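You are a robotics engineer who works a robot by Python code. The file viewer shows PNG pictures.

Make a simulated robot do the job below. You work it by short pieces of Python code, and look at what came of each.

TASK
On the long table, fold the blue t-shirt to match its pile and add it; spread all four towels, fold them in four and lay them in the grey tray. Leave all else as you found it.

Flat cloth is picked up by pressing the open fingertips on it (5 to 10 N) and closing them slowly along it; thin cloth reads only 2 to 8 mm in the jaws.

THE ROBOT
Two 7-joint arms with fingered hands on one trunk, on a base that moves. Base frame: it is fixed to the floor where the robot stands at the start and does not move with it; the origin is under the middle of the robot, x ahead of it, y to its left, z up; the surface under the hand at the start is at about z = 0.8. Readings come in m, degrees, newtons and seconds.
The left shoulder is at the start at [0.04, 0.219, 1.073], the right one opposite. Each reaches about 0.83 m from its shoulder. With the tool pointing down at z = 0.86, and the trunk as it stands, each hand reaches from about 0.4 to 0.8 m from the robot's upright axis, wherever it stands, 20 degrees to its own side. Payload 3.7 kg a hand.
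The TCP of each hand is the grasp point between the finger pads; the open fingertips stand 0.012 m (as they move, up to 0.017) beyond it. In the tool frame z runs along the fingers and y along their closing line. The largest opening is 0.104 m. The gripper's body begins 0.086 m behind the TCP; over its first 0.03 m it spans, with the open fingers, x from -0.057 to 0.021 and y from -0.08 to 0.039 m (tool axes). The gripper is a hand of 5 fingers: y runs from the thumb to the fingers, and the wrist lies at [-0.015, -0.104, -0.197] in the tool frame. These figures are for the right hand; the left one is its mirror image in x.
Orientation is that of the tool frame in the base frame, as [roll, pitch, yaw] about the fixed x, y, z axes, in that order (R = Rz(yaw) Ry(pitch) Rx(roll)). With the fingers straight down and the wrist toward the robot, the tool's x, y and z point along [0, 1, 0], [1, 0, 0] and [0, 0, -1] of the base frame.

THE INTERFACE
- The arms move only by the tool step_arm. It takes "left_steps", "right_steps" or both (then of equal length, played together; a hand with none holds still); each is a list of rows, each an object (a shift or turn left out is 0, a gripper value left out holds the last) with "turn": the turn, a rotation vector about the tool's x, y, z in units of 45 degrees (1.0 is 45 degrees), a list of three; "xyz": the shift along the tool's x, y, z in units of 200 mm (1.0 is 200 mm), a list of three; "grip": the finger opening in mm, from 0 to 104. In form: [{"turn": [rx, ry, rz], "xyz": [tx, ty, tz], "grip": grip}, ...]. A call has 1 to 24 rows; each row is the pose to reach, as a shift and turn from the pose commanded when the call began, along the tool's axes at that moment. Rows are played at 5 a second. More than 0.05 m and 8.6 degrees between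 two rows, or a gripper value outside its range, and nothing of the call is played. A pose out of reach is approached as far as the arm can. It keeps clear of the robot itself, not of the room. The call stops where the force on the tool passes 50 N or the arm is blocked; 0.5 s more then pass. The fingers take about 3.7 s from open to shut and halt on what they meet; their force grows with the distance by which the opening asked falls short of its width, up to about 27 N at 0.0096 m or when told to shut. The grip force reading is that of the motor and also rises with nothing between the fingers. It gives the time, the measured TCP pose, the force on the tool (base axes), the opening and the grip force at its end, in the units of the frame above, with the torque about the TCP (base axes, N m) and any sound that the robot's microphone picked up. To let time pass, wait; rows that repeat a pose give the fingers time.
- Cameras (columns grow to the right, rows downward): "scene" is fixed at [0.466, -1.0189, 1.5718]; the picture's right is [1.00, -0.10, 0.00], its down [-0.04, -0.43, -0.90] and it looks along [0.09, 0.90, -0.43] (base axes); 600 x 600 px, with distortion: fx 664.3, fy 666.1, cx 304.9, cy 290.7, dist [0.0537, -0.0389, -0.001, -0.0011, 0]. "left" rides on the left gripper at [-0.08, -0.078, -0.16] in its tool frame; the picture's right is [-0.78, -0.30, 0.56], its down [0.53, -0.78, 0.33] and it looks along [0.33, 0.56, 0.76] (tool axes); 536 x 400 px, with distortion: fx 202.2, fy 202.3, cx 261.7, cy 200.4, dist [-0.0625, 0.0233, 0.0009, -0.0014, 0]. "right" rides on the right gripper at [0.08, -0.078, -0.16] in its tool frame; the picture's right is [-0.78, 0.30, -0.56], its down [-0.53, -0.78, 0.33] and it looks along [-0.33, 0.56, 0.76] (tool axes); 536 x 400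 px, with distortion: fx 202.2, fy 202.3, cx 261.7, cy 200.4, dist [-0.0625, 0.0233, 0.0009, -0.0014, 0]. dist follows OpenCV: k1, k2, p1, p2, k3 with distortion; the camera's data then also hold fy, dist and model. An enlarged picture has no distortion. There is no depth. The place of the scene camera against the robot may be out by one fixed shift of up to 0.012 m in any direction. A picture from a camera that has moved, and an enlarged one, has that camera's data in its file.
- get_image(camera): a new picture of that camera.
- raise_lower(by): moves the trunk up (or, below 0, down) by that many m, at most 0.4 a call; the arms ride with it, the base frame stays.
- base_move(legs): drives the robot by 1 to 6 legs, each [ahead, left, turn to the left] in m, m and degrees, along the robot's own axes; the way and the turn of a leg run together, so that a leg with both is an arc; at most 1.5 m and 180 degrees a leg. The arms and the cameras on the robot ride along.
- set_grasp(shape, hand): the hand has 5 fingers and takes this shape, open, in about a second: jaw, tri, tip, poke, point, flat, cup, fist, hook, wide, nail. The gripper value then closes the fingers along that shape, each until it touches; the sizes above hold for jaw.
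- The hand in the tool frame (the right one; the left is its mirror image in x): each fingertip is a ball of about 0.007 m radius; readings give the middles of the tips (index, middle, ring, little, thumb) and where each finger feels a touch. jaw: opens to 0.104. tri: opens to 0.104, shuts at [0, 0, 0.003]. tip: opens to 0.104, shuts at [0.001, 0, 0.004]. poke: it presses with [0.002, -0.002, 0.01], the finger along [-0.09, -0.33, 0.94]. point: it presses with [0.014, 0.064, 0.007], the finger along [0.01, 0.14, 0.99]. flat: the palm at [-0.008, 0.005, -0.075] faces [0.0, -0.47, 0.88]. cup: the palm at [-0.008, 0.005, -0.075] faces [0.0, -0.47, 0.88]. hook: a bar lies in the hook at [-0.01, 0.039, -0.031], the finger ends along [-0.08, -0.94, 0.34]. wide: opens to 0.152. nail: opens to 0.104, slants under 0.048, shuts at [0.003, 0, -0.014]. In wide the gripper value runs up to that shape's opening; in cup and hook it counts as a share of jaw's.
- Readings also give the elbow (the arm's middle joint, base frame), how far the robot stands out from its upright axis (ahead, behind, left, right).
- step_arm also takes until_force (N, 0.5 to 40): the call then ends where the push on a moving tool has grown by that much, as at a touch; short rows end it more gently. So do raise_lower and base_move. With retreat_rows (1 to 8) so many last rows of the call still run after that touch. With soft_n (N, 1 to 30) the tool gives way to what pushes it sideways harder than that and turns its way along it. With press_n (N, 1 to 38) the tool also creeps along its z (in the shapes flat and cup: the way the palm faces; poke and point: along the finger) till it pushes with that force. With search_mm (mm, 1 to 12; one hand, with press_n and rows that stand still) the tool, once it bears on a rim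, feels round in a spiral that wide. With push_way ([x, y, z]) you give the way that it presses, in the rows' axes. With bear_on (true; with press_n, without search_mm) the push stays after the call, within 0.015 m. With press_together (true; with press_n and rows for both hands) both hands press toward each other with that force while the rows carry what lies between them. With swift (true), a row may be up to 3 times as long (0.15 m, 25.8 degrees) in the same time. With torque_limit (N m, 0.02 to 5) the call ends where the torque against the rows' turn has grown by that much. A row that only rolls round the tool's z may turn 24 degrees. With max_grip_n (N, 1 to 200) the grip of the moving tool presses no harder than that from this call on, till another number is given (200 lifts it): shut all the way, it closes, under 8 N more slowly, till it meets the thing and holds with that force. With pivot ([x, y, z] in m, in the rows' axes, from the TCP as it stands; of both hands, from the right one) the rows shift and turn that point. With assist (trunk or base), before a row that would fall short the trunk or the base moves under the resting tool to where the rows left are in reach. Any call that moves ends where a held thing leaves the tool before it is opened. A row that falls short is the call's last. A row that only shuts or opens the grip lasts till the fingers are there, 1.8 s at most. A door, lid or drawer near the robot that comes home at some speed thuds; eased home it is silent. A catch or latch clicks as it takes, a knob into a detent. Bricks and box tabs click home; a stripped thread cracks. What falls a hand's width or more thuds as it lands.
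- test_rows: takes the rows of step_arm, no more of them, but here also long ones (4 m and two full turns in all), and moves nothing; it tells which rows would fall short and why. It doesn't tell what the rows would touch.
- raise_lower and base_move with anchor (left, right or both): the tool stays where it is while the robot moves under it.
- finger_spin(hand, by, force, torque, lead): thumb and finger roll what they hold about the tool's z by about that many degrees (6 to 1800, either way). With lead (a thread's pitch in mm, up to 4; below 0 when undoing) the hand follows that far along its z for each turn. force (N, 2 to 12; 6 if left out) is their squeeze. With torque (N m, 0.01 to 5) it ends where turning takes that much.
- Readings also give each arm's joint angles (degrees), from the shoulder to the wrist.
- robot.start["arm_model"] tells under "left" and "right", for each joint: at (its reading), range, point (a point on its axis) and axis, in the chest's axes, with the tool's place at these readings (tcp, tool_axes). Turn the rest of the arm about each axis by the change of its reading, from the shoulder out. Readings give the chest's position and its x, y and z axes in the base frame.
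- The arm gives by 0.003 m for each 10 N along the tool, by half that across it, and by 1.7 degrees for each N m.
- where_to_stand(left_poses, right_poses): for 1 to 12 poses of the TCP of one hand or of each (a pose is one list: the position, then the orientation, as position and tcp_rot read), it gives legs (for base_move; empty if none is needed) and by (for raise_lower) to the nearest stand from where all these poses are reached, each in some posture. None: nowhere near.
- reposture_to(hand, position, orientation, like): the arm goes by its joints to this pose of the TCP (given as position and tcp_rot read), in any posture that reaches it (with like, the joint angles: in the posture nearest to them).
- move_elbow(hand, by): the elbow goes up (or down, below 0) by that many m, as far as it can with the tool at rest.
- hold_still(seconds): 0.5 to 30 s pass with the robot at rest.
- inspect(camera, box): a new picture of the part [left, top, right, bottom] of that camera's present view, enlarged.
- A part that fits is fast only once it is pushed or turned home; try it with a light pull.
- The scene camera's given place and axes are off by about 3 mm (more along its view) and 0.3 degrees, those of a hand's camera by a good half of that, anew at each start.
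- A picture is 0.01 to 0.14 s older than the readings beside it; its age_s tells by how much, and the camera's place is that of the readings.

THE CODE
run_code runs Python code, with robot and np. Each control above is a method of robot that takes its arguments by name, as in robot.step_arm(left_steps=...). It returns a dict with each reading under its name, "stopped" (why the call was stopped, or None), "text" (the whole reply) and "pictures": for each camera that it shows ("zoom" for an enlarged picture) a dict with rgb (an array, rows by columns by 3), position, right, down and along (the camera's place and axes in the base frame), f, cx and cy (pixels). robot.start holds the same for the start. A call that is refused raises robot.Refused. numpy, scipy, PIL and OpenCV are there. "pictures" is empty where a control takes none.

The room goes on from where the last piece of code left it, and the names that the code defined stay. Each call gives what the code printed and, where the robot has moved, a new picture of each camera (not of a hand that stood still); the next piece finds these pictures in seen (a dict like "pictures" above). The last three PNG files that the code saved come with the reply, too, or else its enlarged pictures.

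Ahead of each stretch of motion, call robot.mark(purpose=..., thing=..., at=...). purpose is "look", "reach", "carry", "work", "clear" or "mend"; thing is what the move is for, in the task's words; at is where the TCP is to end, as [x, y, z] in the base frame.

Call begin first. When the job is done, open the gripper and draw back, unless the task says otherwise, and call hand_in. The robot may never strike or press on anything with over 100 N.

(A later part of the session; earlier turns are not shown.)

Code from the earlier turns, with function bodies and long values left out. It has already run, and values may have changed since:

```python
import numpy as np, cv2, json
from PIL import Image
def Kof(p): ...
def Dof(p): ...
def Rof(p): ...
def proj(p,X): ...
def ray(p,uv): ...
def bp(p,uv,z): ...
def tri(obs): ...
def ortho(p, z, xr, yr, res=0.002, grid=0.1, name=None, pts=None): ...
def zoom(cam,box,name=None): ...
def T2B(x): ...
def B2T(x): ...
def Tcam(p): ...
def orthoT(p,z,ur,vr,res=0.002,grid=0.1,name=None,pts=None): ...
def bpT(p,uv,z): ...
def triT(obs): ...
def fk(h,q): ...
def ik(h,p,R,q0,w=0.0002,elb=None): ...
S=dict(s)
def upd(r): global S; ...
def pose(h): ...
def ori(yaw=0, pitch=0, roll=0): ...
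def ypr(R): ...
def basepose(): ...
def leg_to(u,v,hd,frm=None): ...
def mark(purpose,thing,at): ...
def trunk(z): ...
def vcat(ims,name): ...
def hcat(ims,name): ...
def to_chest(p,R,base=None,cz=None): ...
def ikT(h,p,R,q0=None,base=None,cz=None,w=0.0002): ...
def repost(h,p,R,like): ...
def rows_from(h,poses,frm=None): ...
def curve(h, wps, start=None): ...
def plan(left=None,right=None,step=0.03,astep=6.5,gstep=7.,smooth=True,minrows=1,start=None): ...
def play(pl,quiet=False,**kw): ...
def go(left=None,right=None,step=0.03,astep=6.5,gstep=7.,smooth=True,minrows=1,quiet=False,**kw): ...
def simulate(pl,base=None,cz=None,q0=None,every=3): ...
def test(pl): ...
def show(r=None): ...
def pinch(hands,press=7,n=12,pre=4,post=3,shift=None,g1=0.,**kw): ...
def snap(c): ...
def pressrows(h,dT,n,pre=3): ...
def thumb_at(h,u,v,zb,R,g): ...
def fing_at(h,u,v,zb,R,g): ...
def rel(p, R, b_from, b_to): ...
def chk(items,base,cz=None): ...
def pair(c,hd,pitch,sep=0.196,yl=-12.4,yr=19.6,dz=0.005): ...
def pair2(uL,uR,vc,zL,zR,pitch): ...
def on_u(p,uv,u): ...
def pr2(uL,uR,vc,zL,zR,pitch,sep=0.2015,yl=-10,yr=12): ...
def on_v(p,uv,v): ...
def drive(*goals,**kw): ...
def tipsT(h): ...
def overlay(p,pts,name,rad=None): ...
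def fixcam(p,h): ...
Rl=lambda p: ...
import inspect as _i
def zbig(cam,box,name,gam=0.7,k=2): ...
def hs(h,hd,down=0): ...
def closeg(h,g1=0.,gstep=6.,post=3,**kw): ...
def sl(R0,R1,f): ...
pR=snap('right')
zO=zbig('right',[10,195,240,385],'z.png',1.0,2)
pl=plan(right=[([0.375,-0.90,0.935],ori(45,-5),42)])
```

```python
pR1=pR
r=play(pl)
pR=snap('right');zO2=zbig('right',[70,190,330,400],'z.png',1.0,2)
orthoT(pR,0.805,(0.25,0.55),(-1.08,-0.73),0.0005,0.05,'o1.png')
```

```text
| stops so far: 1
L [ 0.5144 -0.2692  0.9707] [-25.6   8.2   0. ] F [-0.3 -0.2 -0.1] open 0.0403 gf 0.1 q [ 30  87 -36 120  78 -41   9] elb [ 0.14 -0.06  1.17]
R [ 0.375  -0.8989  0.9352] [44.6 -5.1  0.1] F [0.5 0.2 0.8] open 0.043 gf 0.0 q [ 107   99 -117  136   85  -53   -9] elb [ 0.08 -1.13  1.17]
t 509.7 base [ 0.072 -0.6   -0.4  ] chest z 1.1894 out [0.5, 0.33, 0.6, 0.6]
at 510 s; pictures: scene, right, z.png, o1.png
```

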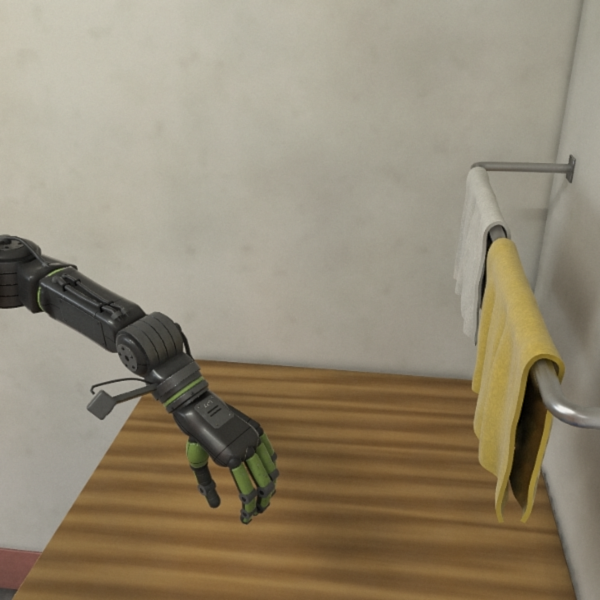

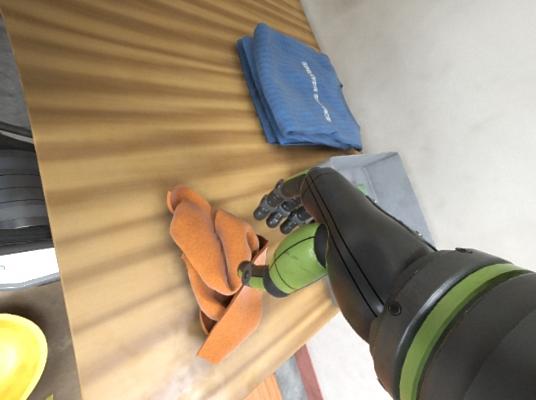

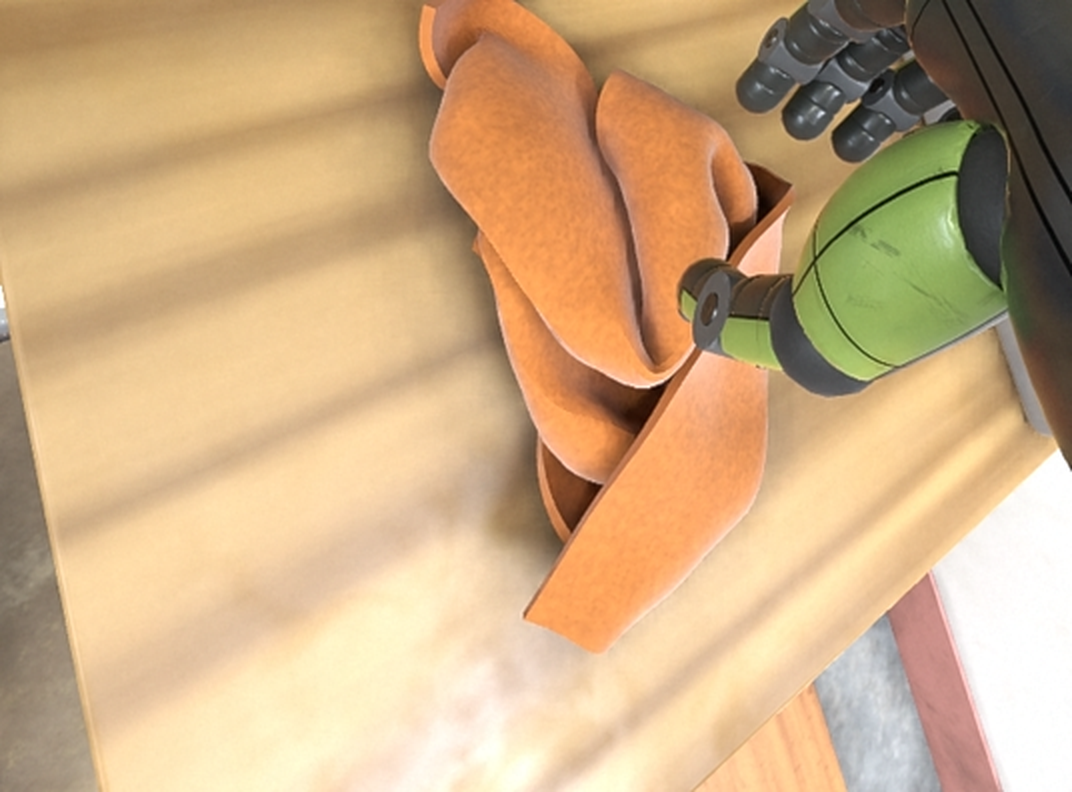

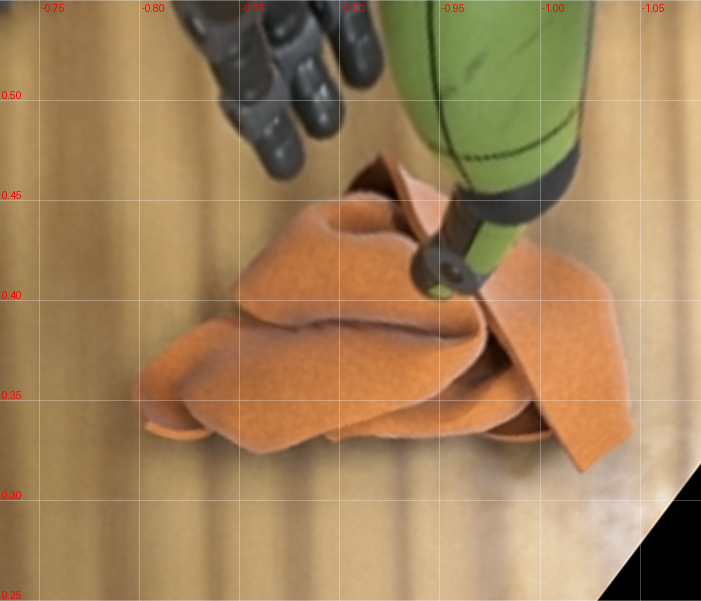

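```python
for nm,a,b_ in [('A tip',(133,276),(424,6)),('B tip',(743,698),(526,616)),('B bend',(836,672),(600,652)),('flap knee',(926,450),(752,508)),('far kink',(804,140),(793,186)),('lump tip',(733,458),(652,384))]:
    print(nm,triT([(zO,np.array(a)/2),(zO2,np.array(b_)/2)]))
```

```text
A tip (array([ 0.3305, -0.8111,  0.8328]), [0.0001, 0.0001])
B tip (array([ 0.3111, -1.0108,  0.8304]), [0.0007, 0.0007])
B bend (array([ 0.3281, -1.0314,  0.8351]), [0.0009, 0.0009])
flap knee (array([ 0.3935, -1.0221,  0.8321]), [0.0006, 0.0006])
far kink (array([ 0.4535, -0.9178,  0.8368]), [0.0001, 0.0001])
lump tip (array([ 0.3639, -0.96  ,  0.8504]), [0.0003, 0.0003])
at 510 s; pictures: none, as the robot has not moved
```

```python
Rg=ori(0,45)
pl=plan(right=[([0.305,-0.985,0.885],ori(15,28),38),([0.288,-1.010,0.835],Rg,36),([0.332,-1.011,0.830],Rg,36)])
simulate(pl,every=2);test(pl)
```

```text
r 0 [ 0.367 -0.908  0.933] [ 106  105 -118  137   84  -51  -11] elb [ 0.05 -1.13  1.16] 
r 2 [ 0.348 -0.93   0.926] [ 104  118 -119  139   84  -43  -18] elb [-0.02 -1.1   1.15] 
r 4 [ 0.327 -0.957  0.911] [  96  131 -122  138   93  -26  -36] elb [-0.08 -1.07  1.16] 
r 6 [ 0.307 -0.982  0.888] [ 104  147 -134  131  117  -23  -70] elb [-0.14 -1.    1.11] 
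r 8 [ 0.293 -1.003  0.854] [ 105  147 -143  122  164  -19 -119] elb [-0.14 -1.    1.11] ERR 0.009 5.0
r 10 [ 0.289 -1.01   0.834] [ 110  147 -146  117  164  -21 -119] elb [-0.13 -1.    1.09] ERR 0.022 13.2
r 12 [ 0.332 -1.011  0.83 ] [ 115  147 -147  117  164  -17 -119] elb [-0.12 -1.    1.06] ERR 0.019 9.3
right hand would fall short: row 9, 10, 11, 12, 13 (row 9: joint 2, 5 at its end (1 is at the shoulder); short by 0.018 m and 6.0 degrees; another posture of the arm reaches the last pose; with assist the robot looks for a place from which the rows are in reach)
right fingertips at the last pose, as now bent (base frame): [[0.107, -1.061, 0.846], [0.104, -1.077, 0.847], [0.098, -1.092, 0.85], [0.087, -1.106, 0.86], [0.066, -1.057, 0.807]]
at 510 s; pictures: scene
```

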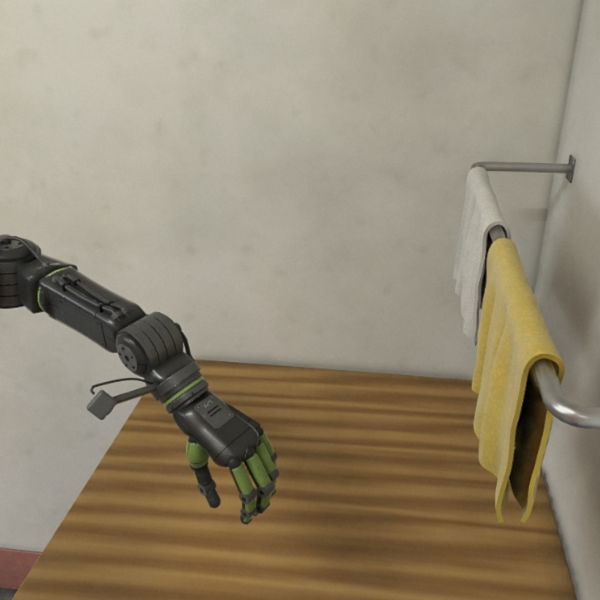

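```python
for bb in [(0.072,-0.6,0),(0.0,-0.55,-20),(0.0,-0.55,-35),(-0.04,-0.50,-35)]:
    print(bb);chk([('right',np.array([0.288,-1.01,0.835]),ori(-5,45)),('right',np.array([0.332,-1.011,0.83]),ori(-5,45))],bb)
```

```text
(0.072, -0.6, 0)
r rel [ 0.22 -0.41 -0.35] [-5. 45. -0.] [-14  88 -84 118 -86 -92 151] elb [ 0.11 -1.13  1.16] elb rel [ 0.04 -0.53 -0.03] wr rel [ 0.   -0.41 -0.29] 
r rel [ 0.26 -0.41 -0.36] [-5. 45. -0.] [ -9  88 -79 118 -81 -84 150] elb [ 0.11 -1.13  1.16] elb rel [ 0.04 -0.53 -0.03] wr rel [ 0.05 -0.41 -0.29] 
(0.0, -0.55, -20)
r rel [ 0.43 -0.33 -0.35] [15. 45. -0.] [-30  46   3 108  15   8  26] elb [-0.2  -0.95  0.99] elb rel [-0.05 -0.45 -0.2 ] wr rel [ 0.23 -0.4  -0.29] 
r rel [ 0.47 -0.32 -0.36] [15. 45. -0.] [-18  45  -5 103  16   4  25] elb [-0.16 -0.96  0.97] elb rel [-0.01 -0.44 -0.22] wr rel [ 0.27 -0.39 -0.29] 
(0.0, -0.55, -35)
r rel [ 0.5  -0.21 -0.35] [30. 45.  0.] [  2  49 -29 101  17   5  27] elb [-0.21 -0.96  0.98] elb rel [ 0.07 -0.45 -0.21] wr rel [ 0.32 -0.33 -0.29] 
r rel [ 0.54 -0.19 -0.36] [30. 45.  0.] [ 11  45 -36  95  16   3  27] elb [-0.16 -0.96  0.96] elb rel [ 0.1  -0.43 -0.23] wr rel [ 0.36 -0.31 -0.29] 
(-0.04, -0.5, -35)
r rel [ 0.56 -0.23 -0.35] [30. 45.  0.] [ 19  50 -42  88  18   9  33] elb [-0.2  -0.94  0.99] elb rel [ 0.12 -0.45 -0.2 ] wr rel [ 0.38 -0.35 -0.29] 
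r rel [ 0.6  -0.21 -0.36] [30. 45.  0.] [ 27  44 -48  80  17   9  34] elb [-0.15 -0.94  0.99] elb rel [ 0.16 -0.43 -0.2 ] wr rel [ 0.42 -0.32 -0.29]
at 510 s; pictures: none, as the robot has not moved
```

```python
mark('reach','orange towel',[0.332,-1.011,0.83])
r=upd(robot.move_elbow(hand='right',by=-0.17));show(r)
r=drive((0.0,-0.55,-28))
Rg=ori(-8,42)
pl=plan(right=[([0.22,-0.99,0.895],ori(0,28),38),([0.285,-1.005,0.838],Rg,36)])
simulate(pl,every=2);test(pl)
```

```text
| right hand out of reach, approached as far as the arm can: row 1
  | stops so far: 1
L [ 0.5144 -0.2691  0.9709] [-25.6   8.2   0. ] F [-0.3 -0.4 -0.2] open 0.0403 gf 0.0 q [ 30  87 -37 120  78 -41   9] elb [ 0.14 -0.06  1.18]
R [ 0.3755 -0.8983  0.9351] [44.7 -4.9  0.2] F [0.6 0.1 0.4] open 0.043 gf 0.0 q [ 141  105 -146  136   83  -62  -10] elb [ 0.08 -1.13  1.12]
t 511.0 base [ 0.072 -0.6   -0.4  ] chest z 1.1903 out [0.5, 0.32, 0.6, 0.6]
  | stops so far: 1
L [ 0.5454 -0.4629  0.9703] [-53.3   8.2   0. ] F [-0.  -0.2 -0.1] open 0.0403 gf 0.1 q [ 30  87 -37 120  78 -41   9] elb [ 0.31 -0.11  1.18]
R [ 0.1301 -0.9556  0.9347] [17.  -5.   0.3] F [ 0.8 -0.   1.1] open 0.043 gf 0.1 q [ 140  105 -146  136   83  -62  -10] elb [-0.24 -1.02  1.13]
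t 513.0 base [  0.002  -0.549 -28.2  ] chest z 1.1903 out [0.5, 0.32, 0.6, 0.6]
r 0 [ 0.137 -0.959  0.934] [ 140  108 -146  135   82  -60  -11] elb [-0.25 -1.01  1.11] 
r 2 [ 0.159 -0.969  0.928] [ 138  112 -147  134   78  -50  -12] elb [-0.26 -0.99  1.1 ] 
r 4 [ 0.195 -0.982  0.91 ] [ 120  102 -146  130   62  -17    5] elb [-0.25 -1.02  1.15] 
r 6 [ 0.236 -0.994  0.884] [ 101   85 -147  123  116   24  -43] elb [-0.18 -1.06  1.18] 
r 8 [ 0.271 -1.002  0.852] [  85   71 -141  114  111   46  -34] elb [-0.1  -1.07  1.17] 
r 9 [ 0.285 -1.005  0.838] [  80   66 -140  109  112   53  -32] elb [-0.08 -1.07  1.15] 
every row is in reach
right fingertips at the last pose, as now bent (base frame): [[0.062, -1.047, 0.854], [0.057, -1.063, 0.855], [0.048, -1.077, 0.858], [0.036, -1.09, 0.868], [0.02, -1.037, 0.817]]
at 513 s; pictures: scene, right, left
```

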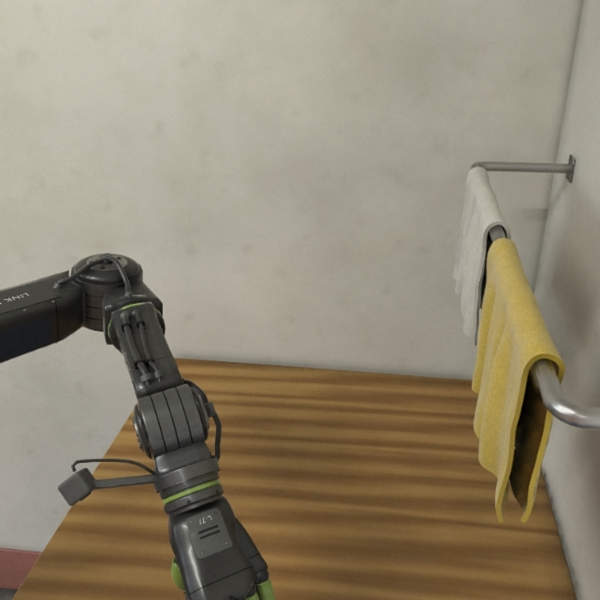

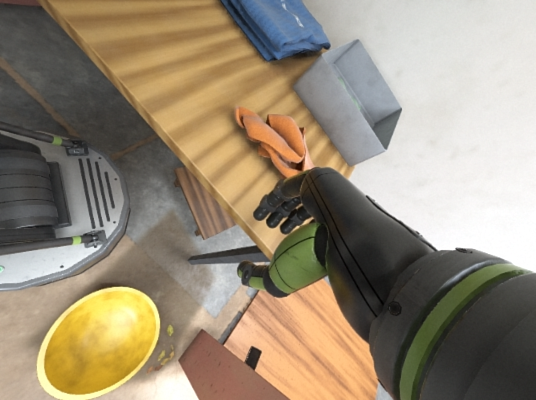

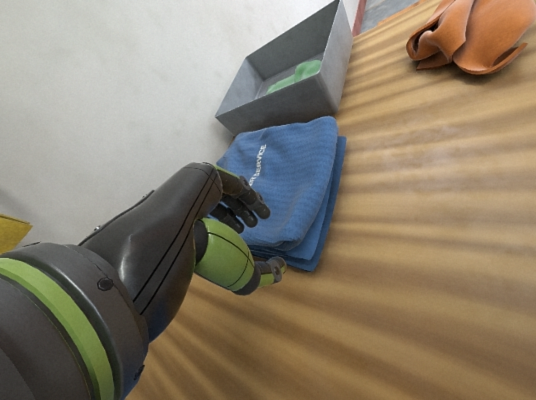

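```python
pR=snap('right')
print(np.round(bpT(pR,np.array([[262,292],[224,346],[201,329],[178,362]]),0.0),2))
pp=np.array([0.235,-0.998,0.895]);Rp=ori(-4,30)
q1,e,a,pts=ikT('right',pp,Rp,[-10,48,-20,105,16,-10,27]);print(np.round(q1),e,a,np.round(pts[3],2))
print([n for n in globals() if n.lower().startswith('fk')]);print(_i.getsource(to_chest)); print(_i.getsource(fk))
```

```text
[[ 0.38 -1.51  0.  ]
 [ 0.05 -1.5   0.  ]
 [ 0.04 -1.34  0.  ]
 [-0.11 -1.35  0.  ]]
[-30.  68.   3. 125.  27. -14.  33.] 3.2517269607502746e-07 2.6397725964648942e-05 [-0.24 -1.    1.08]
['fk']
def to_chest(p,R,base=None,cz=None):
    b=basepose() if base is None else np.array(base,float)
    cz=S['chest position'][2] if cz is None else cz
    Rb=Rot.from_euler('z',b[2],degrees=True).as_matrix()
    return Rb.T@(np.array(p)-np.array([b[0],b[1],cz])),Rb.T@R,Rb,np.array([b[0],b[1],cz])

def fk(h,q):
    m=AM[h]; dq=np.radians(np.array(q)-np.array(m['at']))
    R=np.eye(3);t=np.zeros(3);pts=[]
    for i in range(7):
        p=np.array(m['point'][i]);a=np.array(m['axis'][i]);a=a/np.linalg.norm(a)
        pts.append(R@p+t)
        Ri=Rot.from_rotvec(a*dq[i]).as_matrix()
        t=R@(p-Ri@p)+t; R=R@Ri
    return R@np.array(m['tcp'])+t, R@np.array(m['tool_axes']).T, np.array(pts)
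at 513 s; pictures: none, as the robot has not moved
```

```python
def jpath(h,q1,n=8):
    q0=np.array(S[h+'_joint angles']);_,_,Rb,o=to_chest([0,0,0],np.eye(3))
    for f in np.linspace(0,1,n+1):
        p,R,pts=fk(h,q0+(np.array(q1)-q0)*f)
        print(round(f,2),np.round(Rb@p+o,3),'z',np.round((Rb@R)[:,2],2),'elb',np.round(Rb@pts[3]+o,2),'wr',np.round(Rb@pts[5]+o,2))
q1,e,a,pts=ikT('right',pp,Rp,[5,60,-35,120,27,-14,33],w=0.002);print(np.round(q1),e,a)
jpath('right',q1)
```

```text
[-30.  69.   3. 125.  26. -14.  34.] 4.833906990487412e-05 0.002737564428243662
0.0 [ 0.131 -0.956  0.936] z [-0.08 -0.02 -1.  ] elb [-0.24 -1.02  1.13] wr [ 0.05 -1.    1.14]
0.12 [ 0.135 -0.998  0.938] z [-0.08 -0.14 -0.99] elb [-0.24 -1.02  1.16] wr [ 0.05 -1.    1.15]
0.25 [ 0.155 -1.02   0.94 ] z [-0.04 -0.23 -0.97] elb [-0.23 -1.03  1.18] wr [ 0.06 -1.01  1.14]
0.38 [ 0.189 -1.019  0.939] z [ 0.04 -0.26 -0.96] elb [-0.2  -1.05  1.19] wr [ 0.08 -1.    1.13]
0.5 [ 0.225 -1.002  0.933] z [ 0.15 -0.23 -0.96] elb [-0.18 -1.05  1.18] wr [ 0.1  -0.99  1.12]
0.62 [ 0.253 -0.979  0.925] z [ 0.27 -0.16 -0.95] elb [-0.17 -1.06  1.15] wr [ 0.1  -0.99  1.09]
0.75 [ 0.268 -0.966  0.917] z [ 0.37 -0.07 -0.93] elb [-0.18 -1.05  1.12] wr [ 0.1  -0.98  1.06]
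0.88 [ 0.263 -0.972  0.908] z [ 0.45 -0.02 -0.89] elb [-0.2  -1.03  1.09] wr [ 0.08 -0.99  1.04]
1.0 [ 0.235 -0.998  0.895] z [ 0.5  -0.03 -0.87] elb [-0.24 -1.    1.08] wr [ 0.05 -1.    1.01]
at 513 s; pictures: none, as the robot has not moved
```

```python
r=repost('right',pp,Rp,q1)
pl=plan(right=[([0.283,-1.005,0.838],Rg,36)],step=0.015)
simulate(pl,every=2);test(pl)
```

```text
| stops so far: 1
L [ 0.5447 -0.4625  0.9707] [-53.3   8.2   0. ] F [-0.2 -0.6 -0.1] open 0.0403 gf 0.0 q [ 37  88 -44 120  78 -40  10] elb [ 0.31 -0.11  1.18]
R [ 0.2346 -0.9979  0.8952] [-3.9 30.1 -0.1] F [ 0.2 -0.5  0.8] open 0.043 gf 0.1 q [-30  68   3 125  27 -14  33] elb [-0.24 -1.    1.08]
t 519.1 base [  0.002  -0.549 -28.2  ] chest z 1.1907 out [0.5, 0.32, 0.6, 0.59]
r 0 [ 0.24  -0.999  0.888] [-27  65   0 123  25 -13  32] elb [-0.24 -0.99  1.07] 
r 2 [ 0.259 -1.001  0.867] [-21  57  -6 118  21  -9  28] elb [-0.23 -0.97  1.02] 
r 4 [ 0.277 -1.004  0.845] [-17  49  -9 111  17  -4  25] elb [-0.22 -0.95  0.99] 
r 5 [ 0.283 -1.005  0.838] [-16  47 -10 109  16  -2  24] elb [-0.21 -0.94  0.98] 
every row is in reach
right fingertips at the last pose, as now bent (base frame): [[0.061, -1.047, 0.853], [0.056, -1.063, 0.854], [0.047, -1.077, 0.857], [0.035, -1.089, 0.867], [0.019, -1.036, 0.816]]
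at 519 s; pictures: scene, right
```

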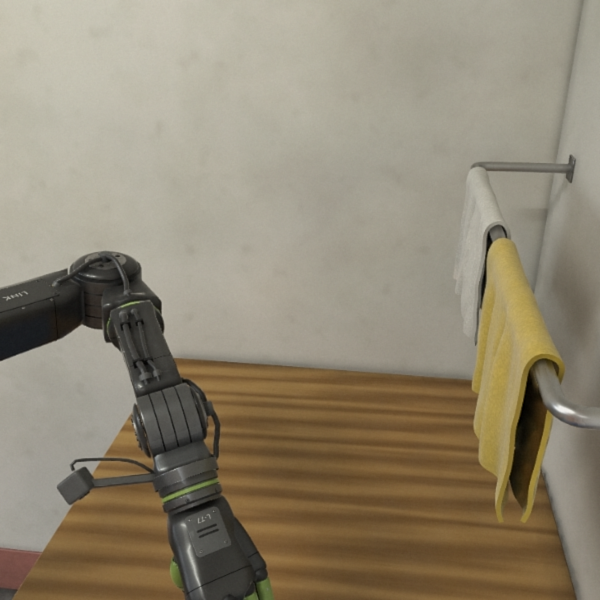

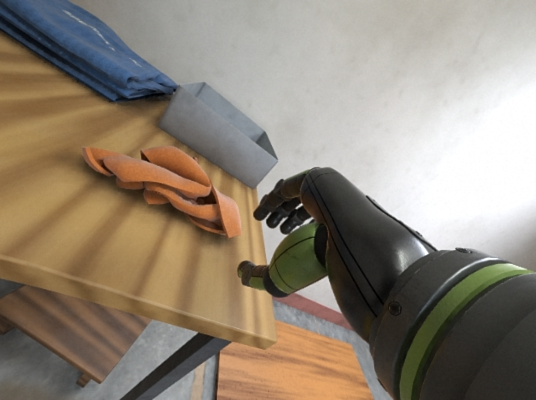

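```python
zA=zbig('right',[175,160,275,260],'z0.png',1.0,1.4)
r=play(pl)
zB=zbig('right',[190,150,310,290],'z.png',1.0,1.6)
overlay(zB,[[0.3111,-1.0108,0.8304],[0.3281,-1.0314,0.8351]],'z2.png',0.002);print(tipsT('right'))
```

```text
| stops so far: 1
L [ 0.5451 -0.4626  0.9705] [-53.3   8.2   0. ] F [-0.4 -0.2 -0.3] open 0.0403 gf 0.1 q [ 37  88 -44 120  78 -40  10] elb [ 0.31 -0.11  1.18]
R [ 0.2836 -1.0041  0.8376] [-7.9 41.6  0.1] F [-0.3 -0.7  0.7] open 0.0381 gf 0.1 q [-16  47 -10 110  16  -3  25] elb [-0.21 -0.94  0.98]
t 520.8 base [  0.002  -0.549 -28.2  ] chest z 1.1907 out [0.51, 0.32, 0.6, 0.52]
[[ 0.3059 -1.0014  0.8515]
 [ 0.3026 -1.0173  0.8507]
 [ 0.2995 -1.0335  0.8551]
 [ 0.291  -1.0481  0.8651]
 [ 0.2656 -1.0013  0.8193]]
at 521 s; pictures: scene, right, z0.png, z.png, z2.png
```

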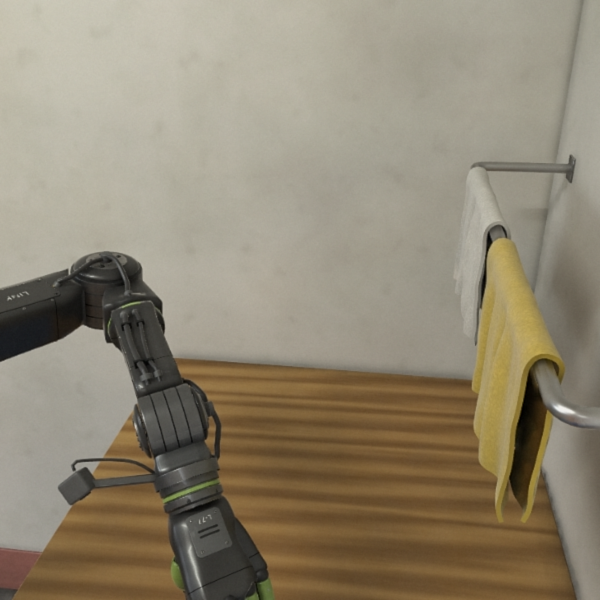

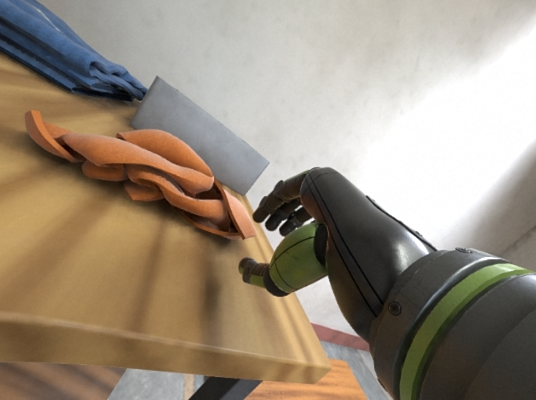

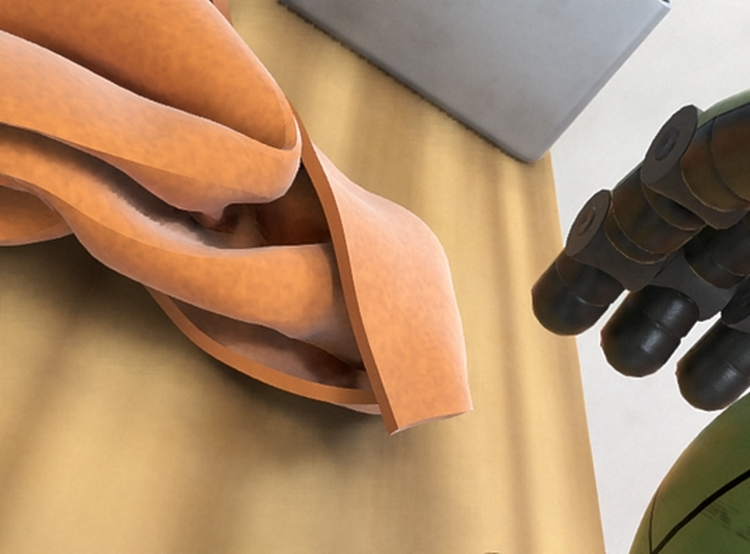

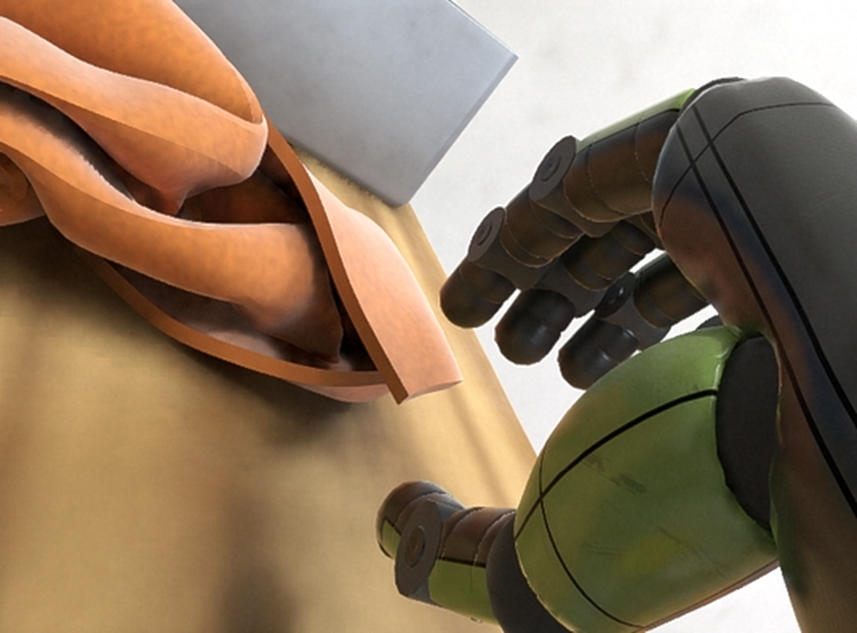

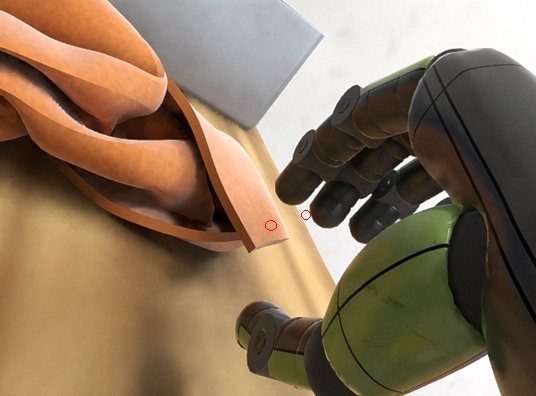

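```python
print(triT([(zA,np.array([393,433])/1.4),(zB,np.array([401,403])/1.6)]))
print(triT([(zA,np.array([472,409])/1.4),(zB,np.array([461,382])/1.6)]))
print(triT([(zO2,np.array([526,616])/2),(zB,np.array([401,403])/1.6)]))
print(triT([(zO,np.array([743,698])/2),(zB,np.array([401,403])/1.6)]))
for u in (0.30,0.311,0.32): print(on_u(zB,np.array([[401,403],[461,382]])/1.6,u))
```

```text
(array([ 0.3144, -1.0142,  0.8142]), [0.0009, 0.0009])
(array([ 0.3352, -1.0376,  0.8179]), [0.0008, 0.0008])
(array([ 0.3138, -1.0149,  0.8153]), [0.0019, 0.0019])
(array([ 0.309 , -1.0132,  0.8182]), [0.0031, 0.0031])
[[ 0.3    -1.0046  0.8219]
 [ 0.3    -1.0136  0.8335]]
[[ 0.311  -1.0112  0.8164]
 [ 0.311  -1.0208  0.8288]]
[[ 0.32   -1.0166  0.8119]
 [ 0.32   -1.0267  0.8249]]
at 521 s; pictures: none, as the robot has not moved
```

```python
r=go(right=[([0.302,-1.013,0.8215],Rg,36),([0.335,-1.0185,0.8195],Rg,36)],step=0.008,until_force=4)
print(tipsT('right'));zB=zbig('right',[190,170,310,300],'z.png',1.0,1.6)
```

```text
| stops so far: 1
L [ 0.5454 -0.4627  0.9703] [-53.3   8.2   0. ] F [-0.2 -0.3 -0.1] open 0.0403 gf 0.1 q [ 37  88 -44 120  78 -40  10] elb [ 0.31 -0.11  1.18]
R [ 0.3357 -1.0194  0.8195] [-8.1 42.   0.1] F [ 0.3 -0.2  0.2] open 0.035 gf 0.0 q [ -2  44 -20  99  16  -2  25] elb [-0.16 -0.96  0.96]
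t 523.6 base [  0.002  -0.549 -28.2  ] chest z 1.1905 out [0.56, 0.32, 0.6, 0.51]
[[ 0.3579 -1.0168  0.8336]
 [ 0.3545 -1.0327  0.8327]
 [ 0.3514 -1.0488  0.8371]
 [ 0.3428 -1.0634  0.8471]
 [ 0.318  -1.0171  0.7999]]
at 524 s; pictures: scene, right, z.png
```

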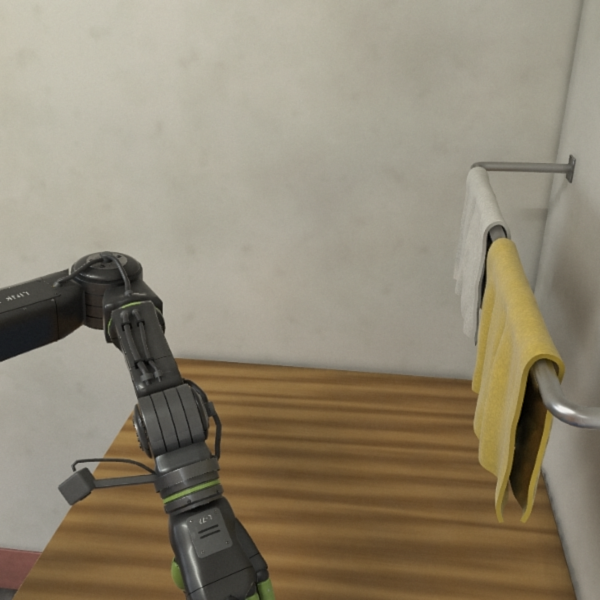

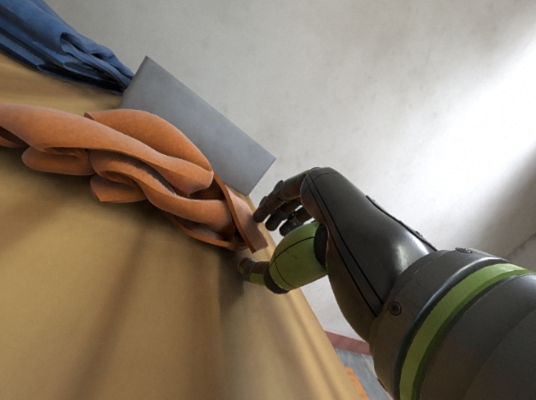

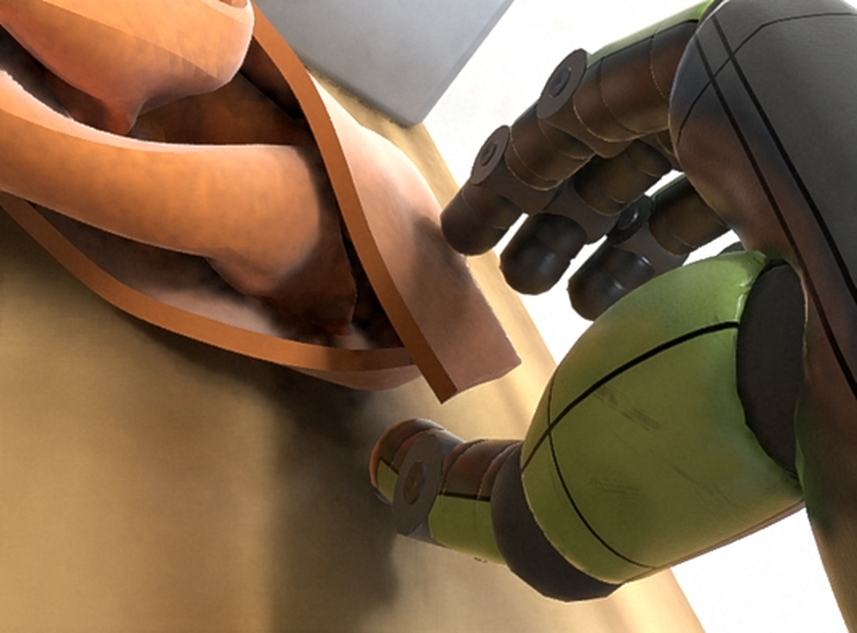

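```python
r=go(right=[([0.340,-1.020,0.821],Rg,0)],gstep=6,max_grip_n=14,quiet=True)
r=closeg('right',post=3);show(r)
zB=zbig('right',[190,170,310,300],'z.png',1.0,1.2)
mark('carry','orange towel',[0.42,-0.85,1.33])
pl=plan(right=[([0.35,-1.0,0.92],ori(-8,42),None),([0.39,-0.93,1.12],ori(-14,46),None),([0.44,-0.84,1.33],ori(-20,52),None)],step=0.028)
simulate(pl,every=4)
```

```text
| left_mean force: [-0.37, -0.11, -0.11]
  | right_mean force: [0.29, -0.12, 0.14]
  | stops so far: 1
L [ 0.5453 -0.4626  0.9704] [-53.3   8.2   0. ] F [-0.6 -0.1 -0.1] open 0.0403 gf 0.1 q [ 37  88 -44 120  78 -40  10] elb [ 0.31 -0.11  1.18]
R [ 0.3391 -1.0201  0.821 ] [-8.  42.   0.1] F [0.3 0.1 0.1] open 0.0091 gf 13.8 q [ -1  44 -21  98  16  -2  25] elb [-0.15 -0.96  0.96]
t 526.7 base [  0.002  -0.549 -28.2  ] chest z 1.1905 out [0.56, 0.32, 0.6, 0.51]
r 0 [ 0.341 -1.017  0.839] [ -1  45 -20 102  17  -5  25] elb [-0.16 -0.96  0.96] 
r 4 [ 0.351 -0.999  0.925] [  2  48 -16 116  19 -21  29] elb [-0.15 -0.98  0.98] 
r 8 [ 0.374 -0.958  1.048] [ 17  43 -17 130  17 -49  33] elb [-0.09 -0.99  0.97] 
r 12 [ 0.403 -0.906  1.18 ] [ 46  28 -25 133  14 -79  34] elb [ 0.06 -0.99  1.01] 
r 16 [ 0.427 -0.864  1.279] [ 66  16 -31 126  10 -94  35] elb [ 0.15 -0.96  1.08] 
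r 19 [ 0.44 -0.84  1.33] [ 76  10 -33 119   7 -98  36] elb [ 0.19 -0.94  1.13]
at 527 s; pictures: scene, right, z.png
```

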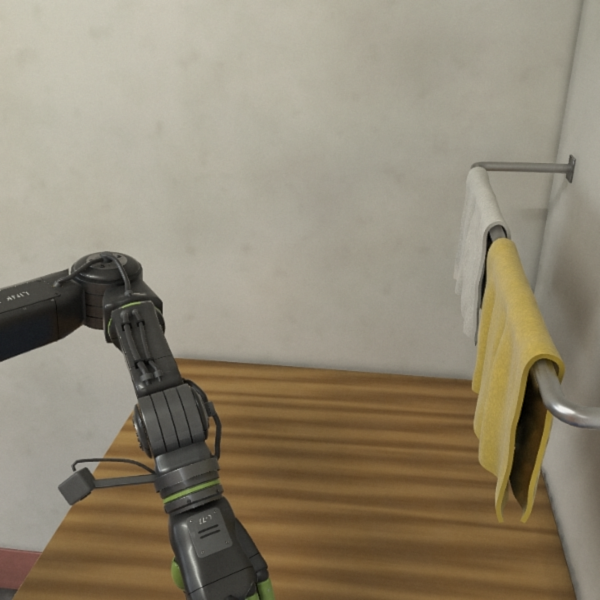

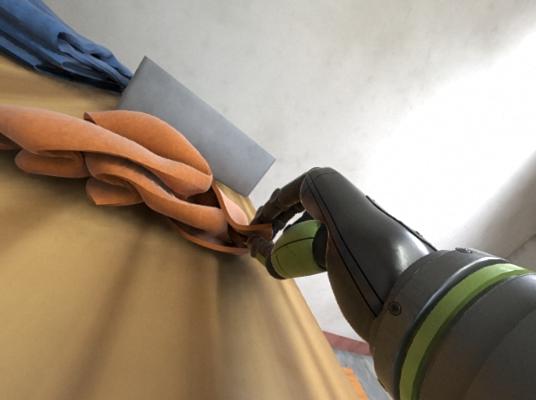

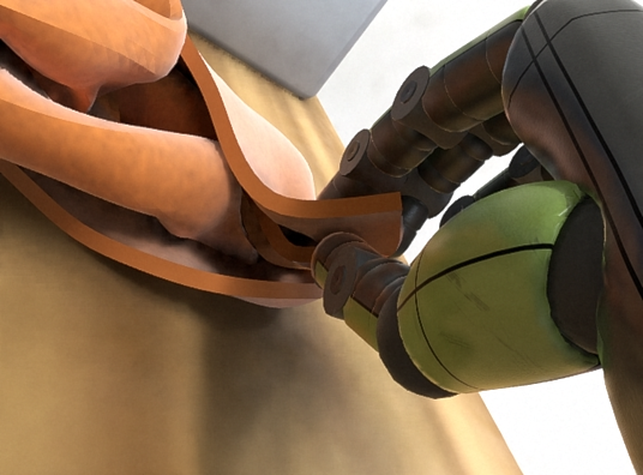

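```python
r=go(right=[([0.35,-1.0,0.92],ori(-8,42),None),([0.365,-0.975,1.0],ori(-10,43),None)],step=0.022)
zB=zbig('right',[130,180,330,400],'z.png',1.0,1.6)
```

```text
| stops so far: 1
L [ 0.5455 -0.4626  0.9702] [-53.3   8.2   0. ] F [-0.4 -0.1 -0.2] open 0.0403 gf 0.1 q [ 37  88 -44 120  78 -40  10] elb [ 0.31 -0.11  1.18]
R [ 0.364  -0.9744  1.0001] [-10.2  43.4   0. ] F [ 0.3  0.1 -0.3] open 0.0084 gf 14.3 q [  9  45 -15 126  18 -38  30] elb [-0.12 -0.98  0.97]
t 529.6 base [  0.002  -0.549 -28.2  ] chest z 1.1905 out [0.55, 0.32, 0.6, 0.52]
at 530 s; pictures: scene, right, z.png
```

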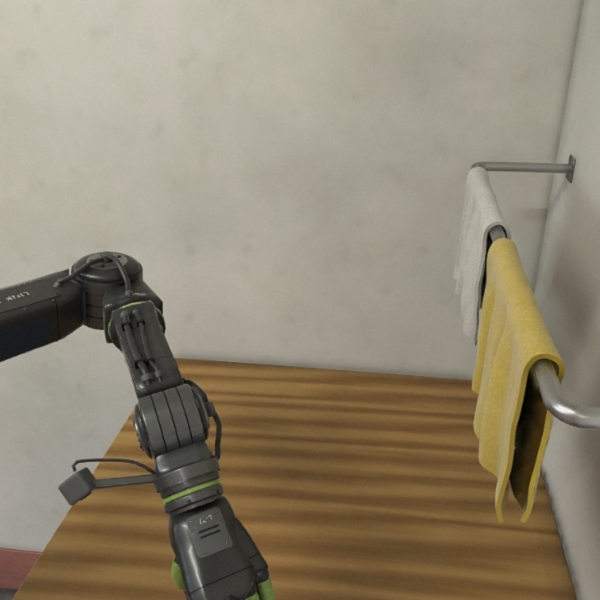

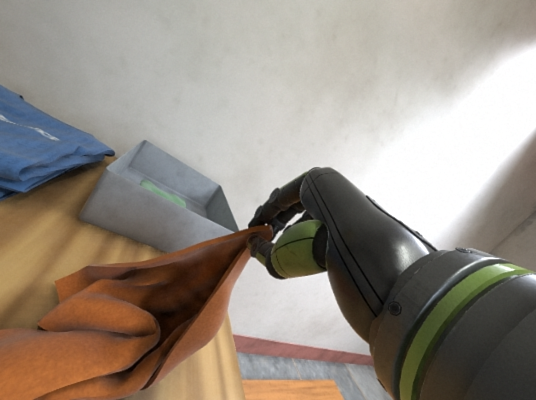

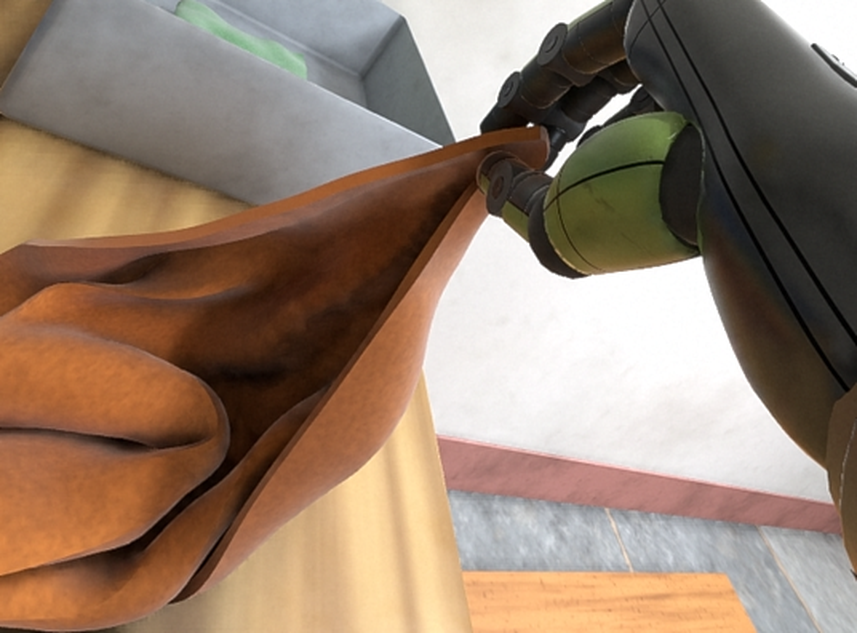

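```python
r=go(right=[([0.39,-0.91,1.17],ori(-14,47),None),([0.44,-0.80,1.37],ori(-16,54),None)],step=0.028)
b=tuple(basepose())
ppL,RpL=rel([0.44,-0.05,1.10],ori(-38,46),(-0.02,-0.315,0),b)
q1,e,a,pts=ikT('left',ppL,RpL,[5,30,20,126,85,-65,-20],w=0.001);print(np.round(q1),e,a)
jpath('left',q1,6)
```

```text
| stops so far: 1
L [ 0.5457 -0.462   0.97  ] [-53.3   8.2  -0.1] F [-0.4  0.  -0.1] open 0.0403 gf 0.0 q [ 37  88 -44 120  78 -40  10] elb [ 0.31 -0.11  1.18]
R [ 0.4415 -0.7988  1.3694] [-15.7  53.8  -0.5] F [ 0.2 -0.  -0.5] open 0.0084 gf 14.6 q [ 89  13 -42 116  17 -97  47] elb [ 0.18 -0.96  1.2 ]
t 533.5 base [  0.002  -0.549 -28.2  ] chest z 1.1896 out [0.53, 0.32, 0.6, 0.34]
[ 10.  35.  24. 124.  82. -65. -22.] 4.4002214082573226e-07 0.00012288185292289448
0.0 [ 0.547 -0.464  0.972] z [ 0.09 -0.12 -0.99] elb [ 0.32 -0.11  1.18] wr [ 0.48 -0.35  1.15]
0.17 [ 0.538 -0.518  0.998] z [ 0.12 -0.21 -0.97] elb [ 0.33 -0.13  1.14] wr [ 0.48 -0.38  1.16]
0.33 [ 0.528 -0.555  1.027] z [ 0.14 -0.32 -0.94] elb [ 0.34 -0.15  1.1 ] wr [ 0.48 -0.4   1.18]
0.5 [ 0.523 -0.575  1.057] z [ 0.17 -0.43 -0.89] elb [ 0.34 -0.17  1.06] wr [ 0.47 -0.4   1.18]
0.67 [ 0.522 -0.577  1.081] z [ 0.2  -0.53 -0.83] elb [ 0.33 -0.19  1.02] wr [ 0.47 -0.39  1.19]
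0.83 [ 0.526 -0.562  1.097] z [ 0.24 -0.61 -0.76] elb [ 0.32 -0.21  0.98] wr [ 0.47 -0.36  1.18]
1.0 [ 0.533 -0.533  1.1  ] z [ 0.29 -0.66 -0.69] elb [ 0.29 -0.24  0.94] wr [ 0.46 -0.33  1.16]
at 534 s; pictures: scene, right
```

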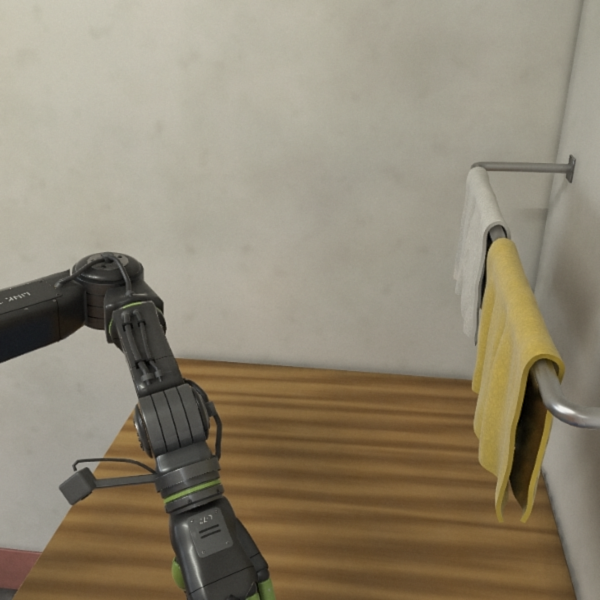

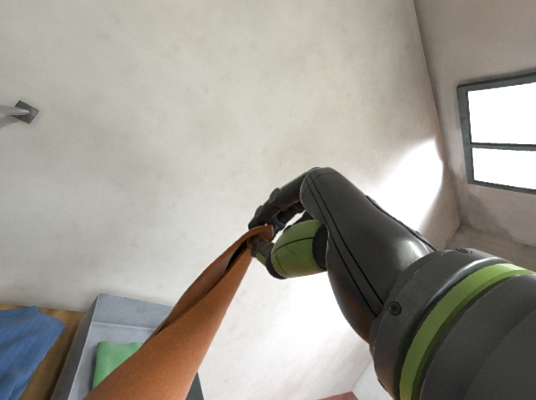

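```python
mark('carry','orange towel',[0.485,-0.325,1.37])
r=repost('left',ppL,RpL,q1)
pL=snap('left');Image.fromarray(pL['rgb']).save('a.png')
r=drive((-0.02,-0.315,0))
r=upd(robot.hold_still(seconds=1.5))
pR=snap('right');pL=snap('left')
zS=zbig('scene',[0,170,400,570],'z.png',0.8,1.5)
zL=zbig('left',[200,0,480,280],'z2.png',0.7,1.6)
```

```text
| stops so far: 1
L [ 0.5328 -0.5338  1.0989] [-66.5  45.9   0.3] F [-0.3  0.1  0.1] open 0.0403 gf 0.0 q [ 128   95 -132  124  142   -9  -58] elb [ 0.29 -0.09  1.18]
R [ 0.4415 -0.7992  1.3694] [-15.7  53.8  -0.5] F [ 0.3 -0.2 -0.4] open 0.0084 gf 14.0 q [ 88  13 -42 116  17 -96  47] elb [ 0.18 -0.96  1.2 ]
t 536.4 base [  0.002  -0.549 -28.2  ] chest z 1.1926 out [0.53, 0.32, 0.6, 0.34]
  | stops so far: 1
L [ 0.4388 -0.0476  1.0995] [-38.1  46.    0.1] F [-0.3 -0.9 -0.7] open 0.0403 gf 0.0 q [ 128   95 -132  124  142   -9  -58] elb [0.01 0.22 1.18]
R [ 0.484  -0.3246  1.3698] [12.7 53.8 -0.5] F [-0.   0.2 -0.3] open 0.0084 gf 14.0 q [ 88  13 -42 116  17 -96  47] elb [ 0.33 -0.59  1.2 ]
t 539.1 base [-0.023 -0.316  0.   ] chest z 1.1928 out [0.53, 0.32, 0.61, 0.34]
at 541 s; pictures: scene, right, left, a.png, z.png, z2.png
```

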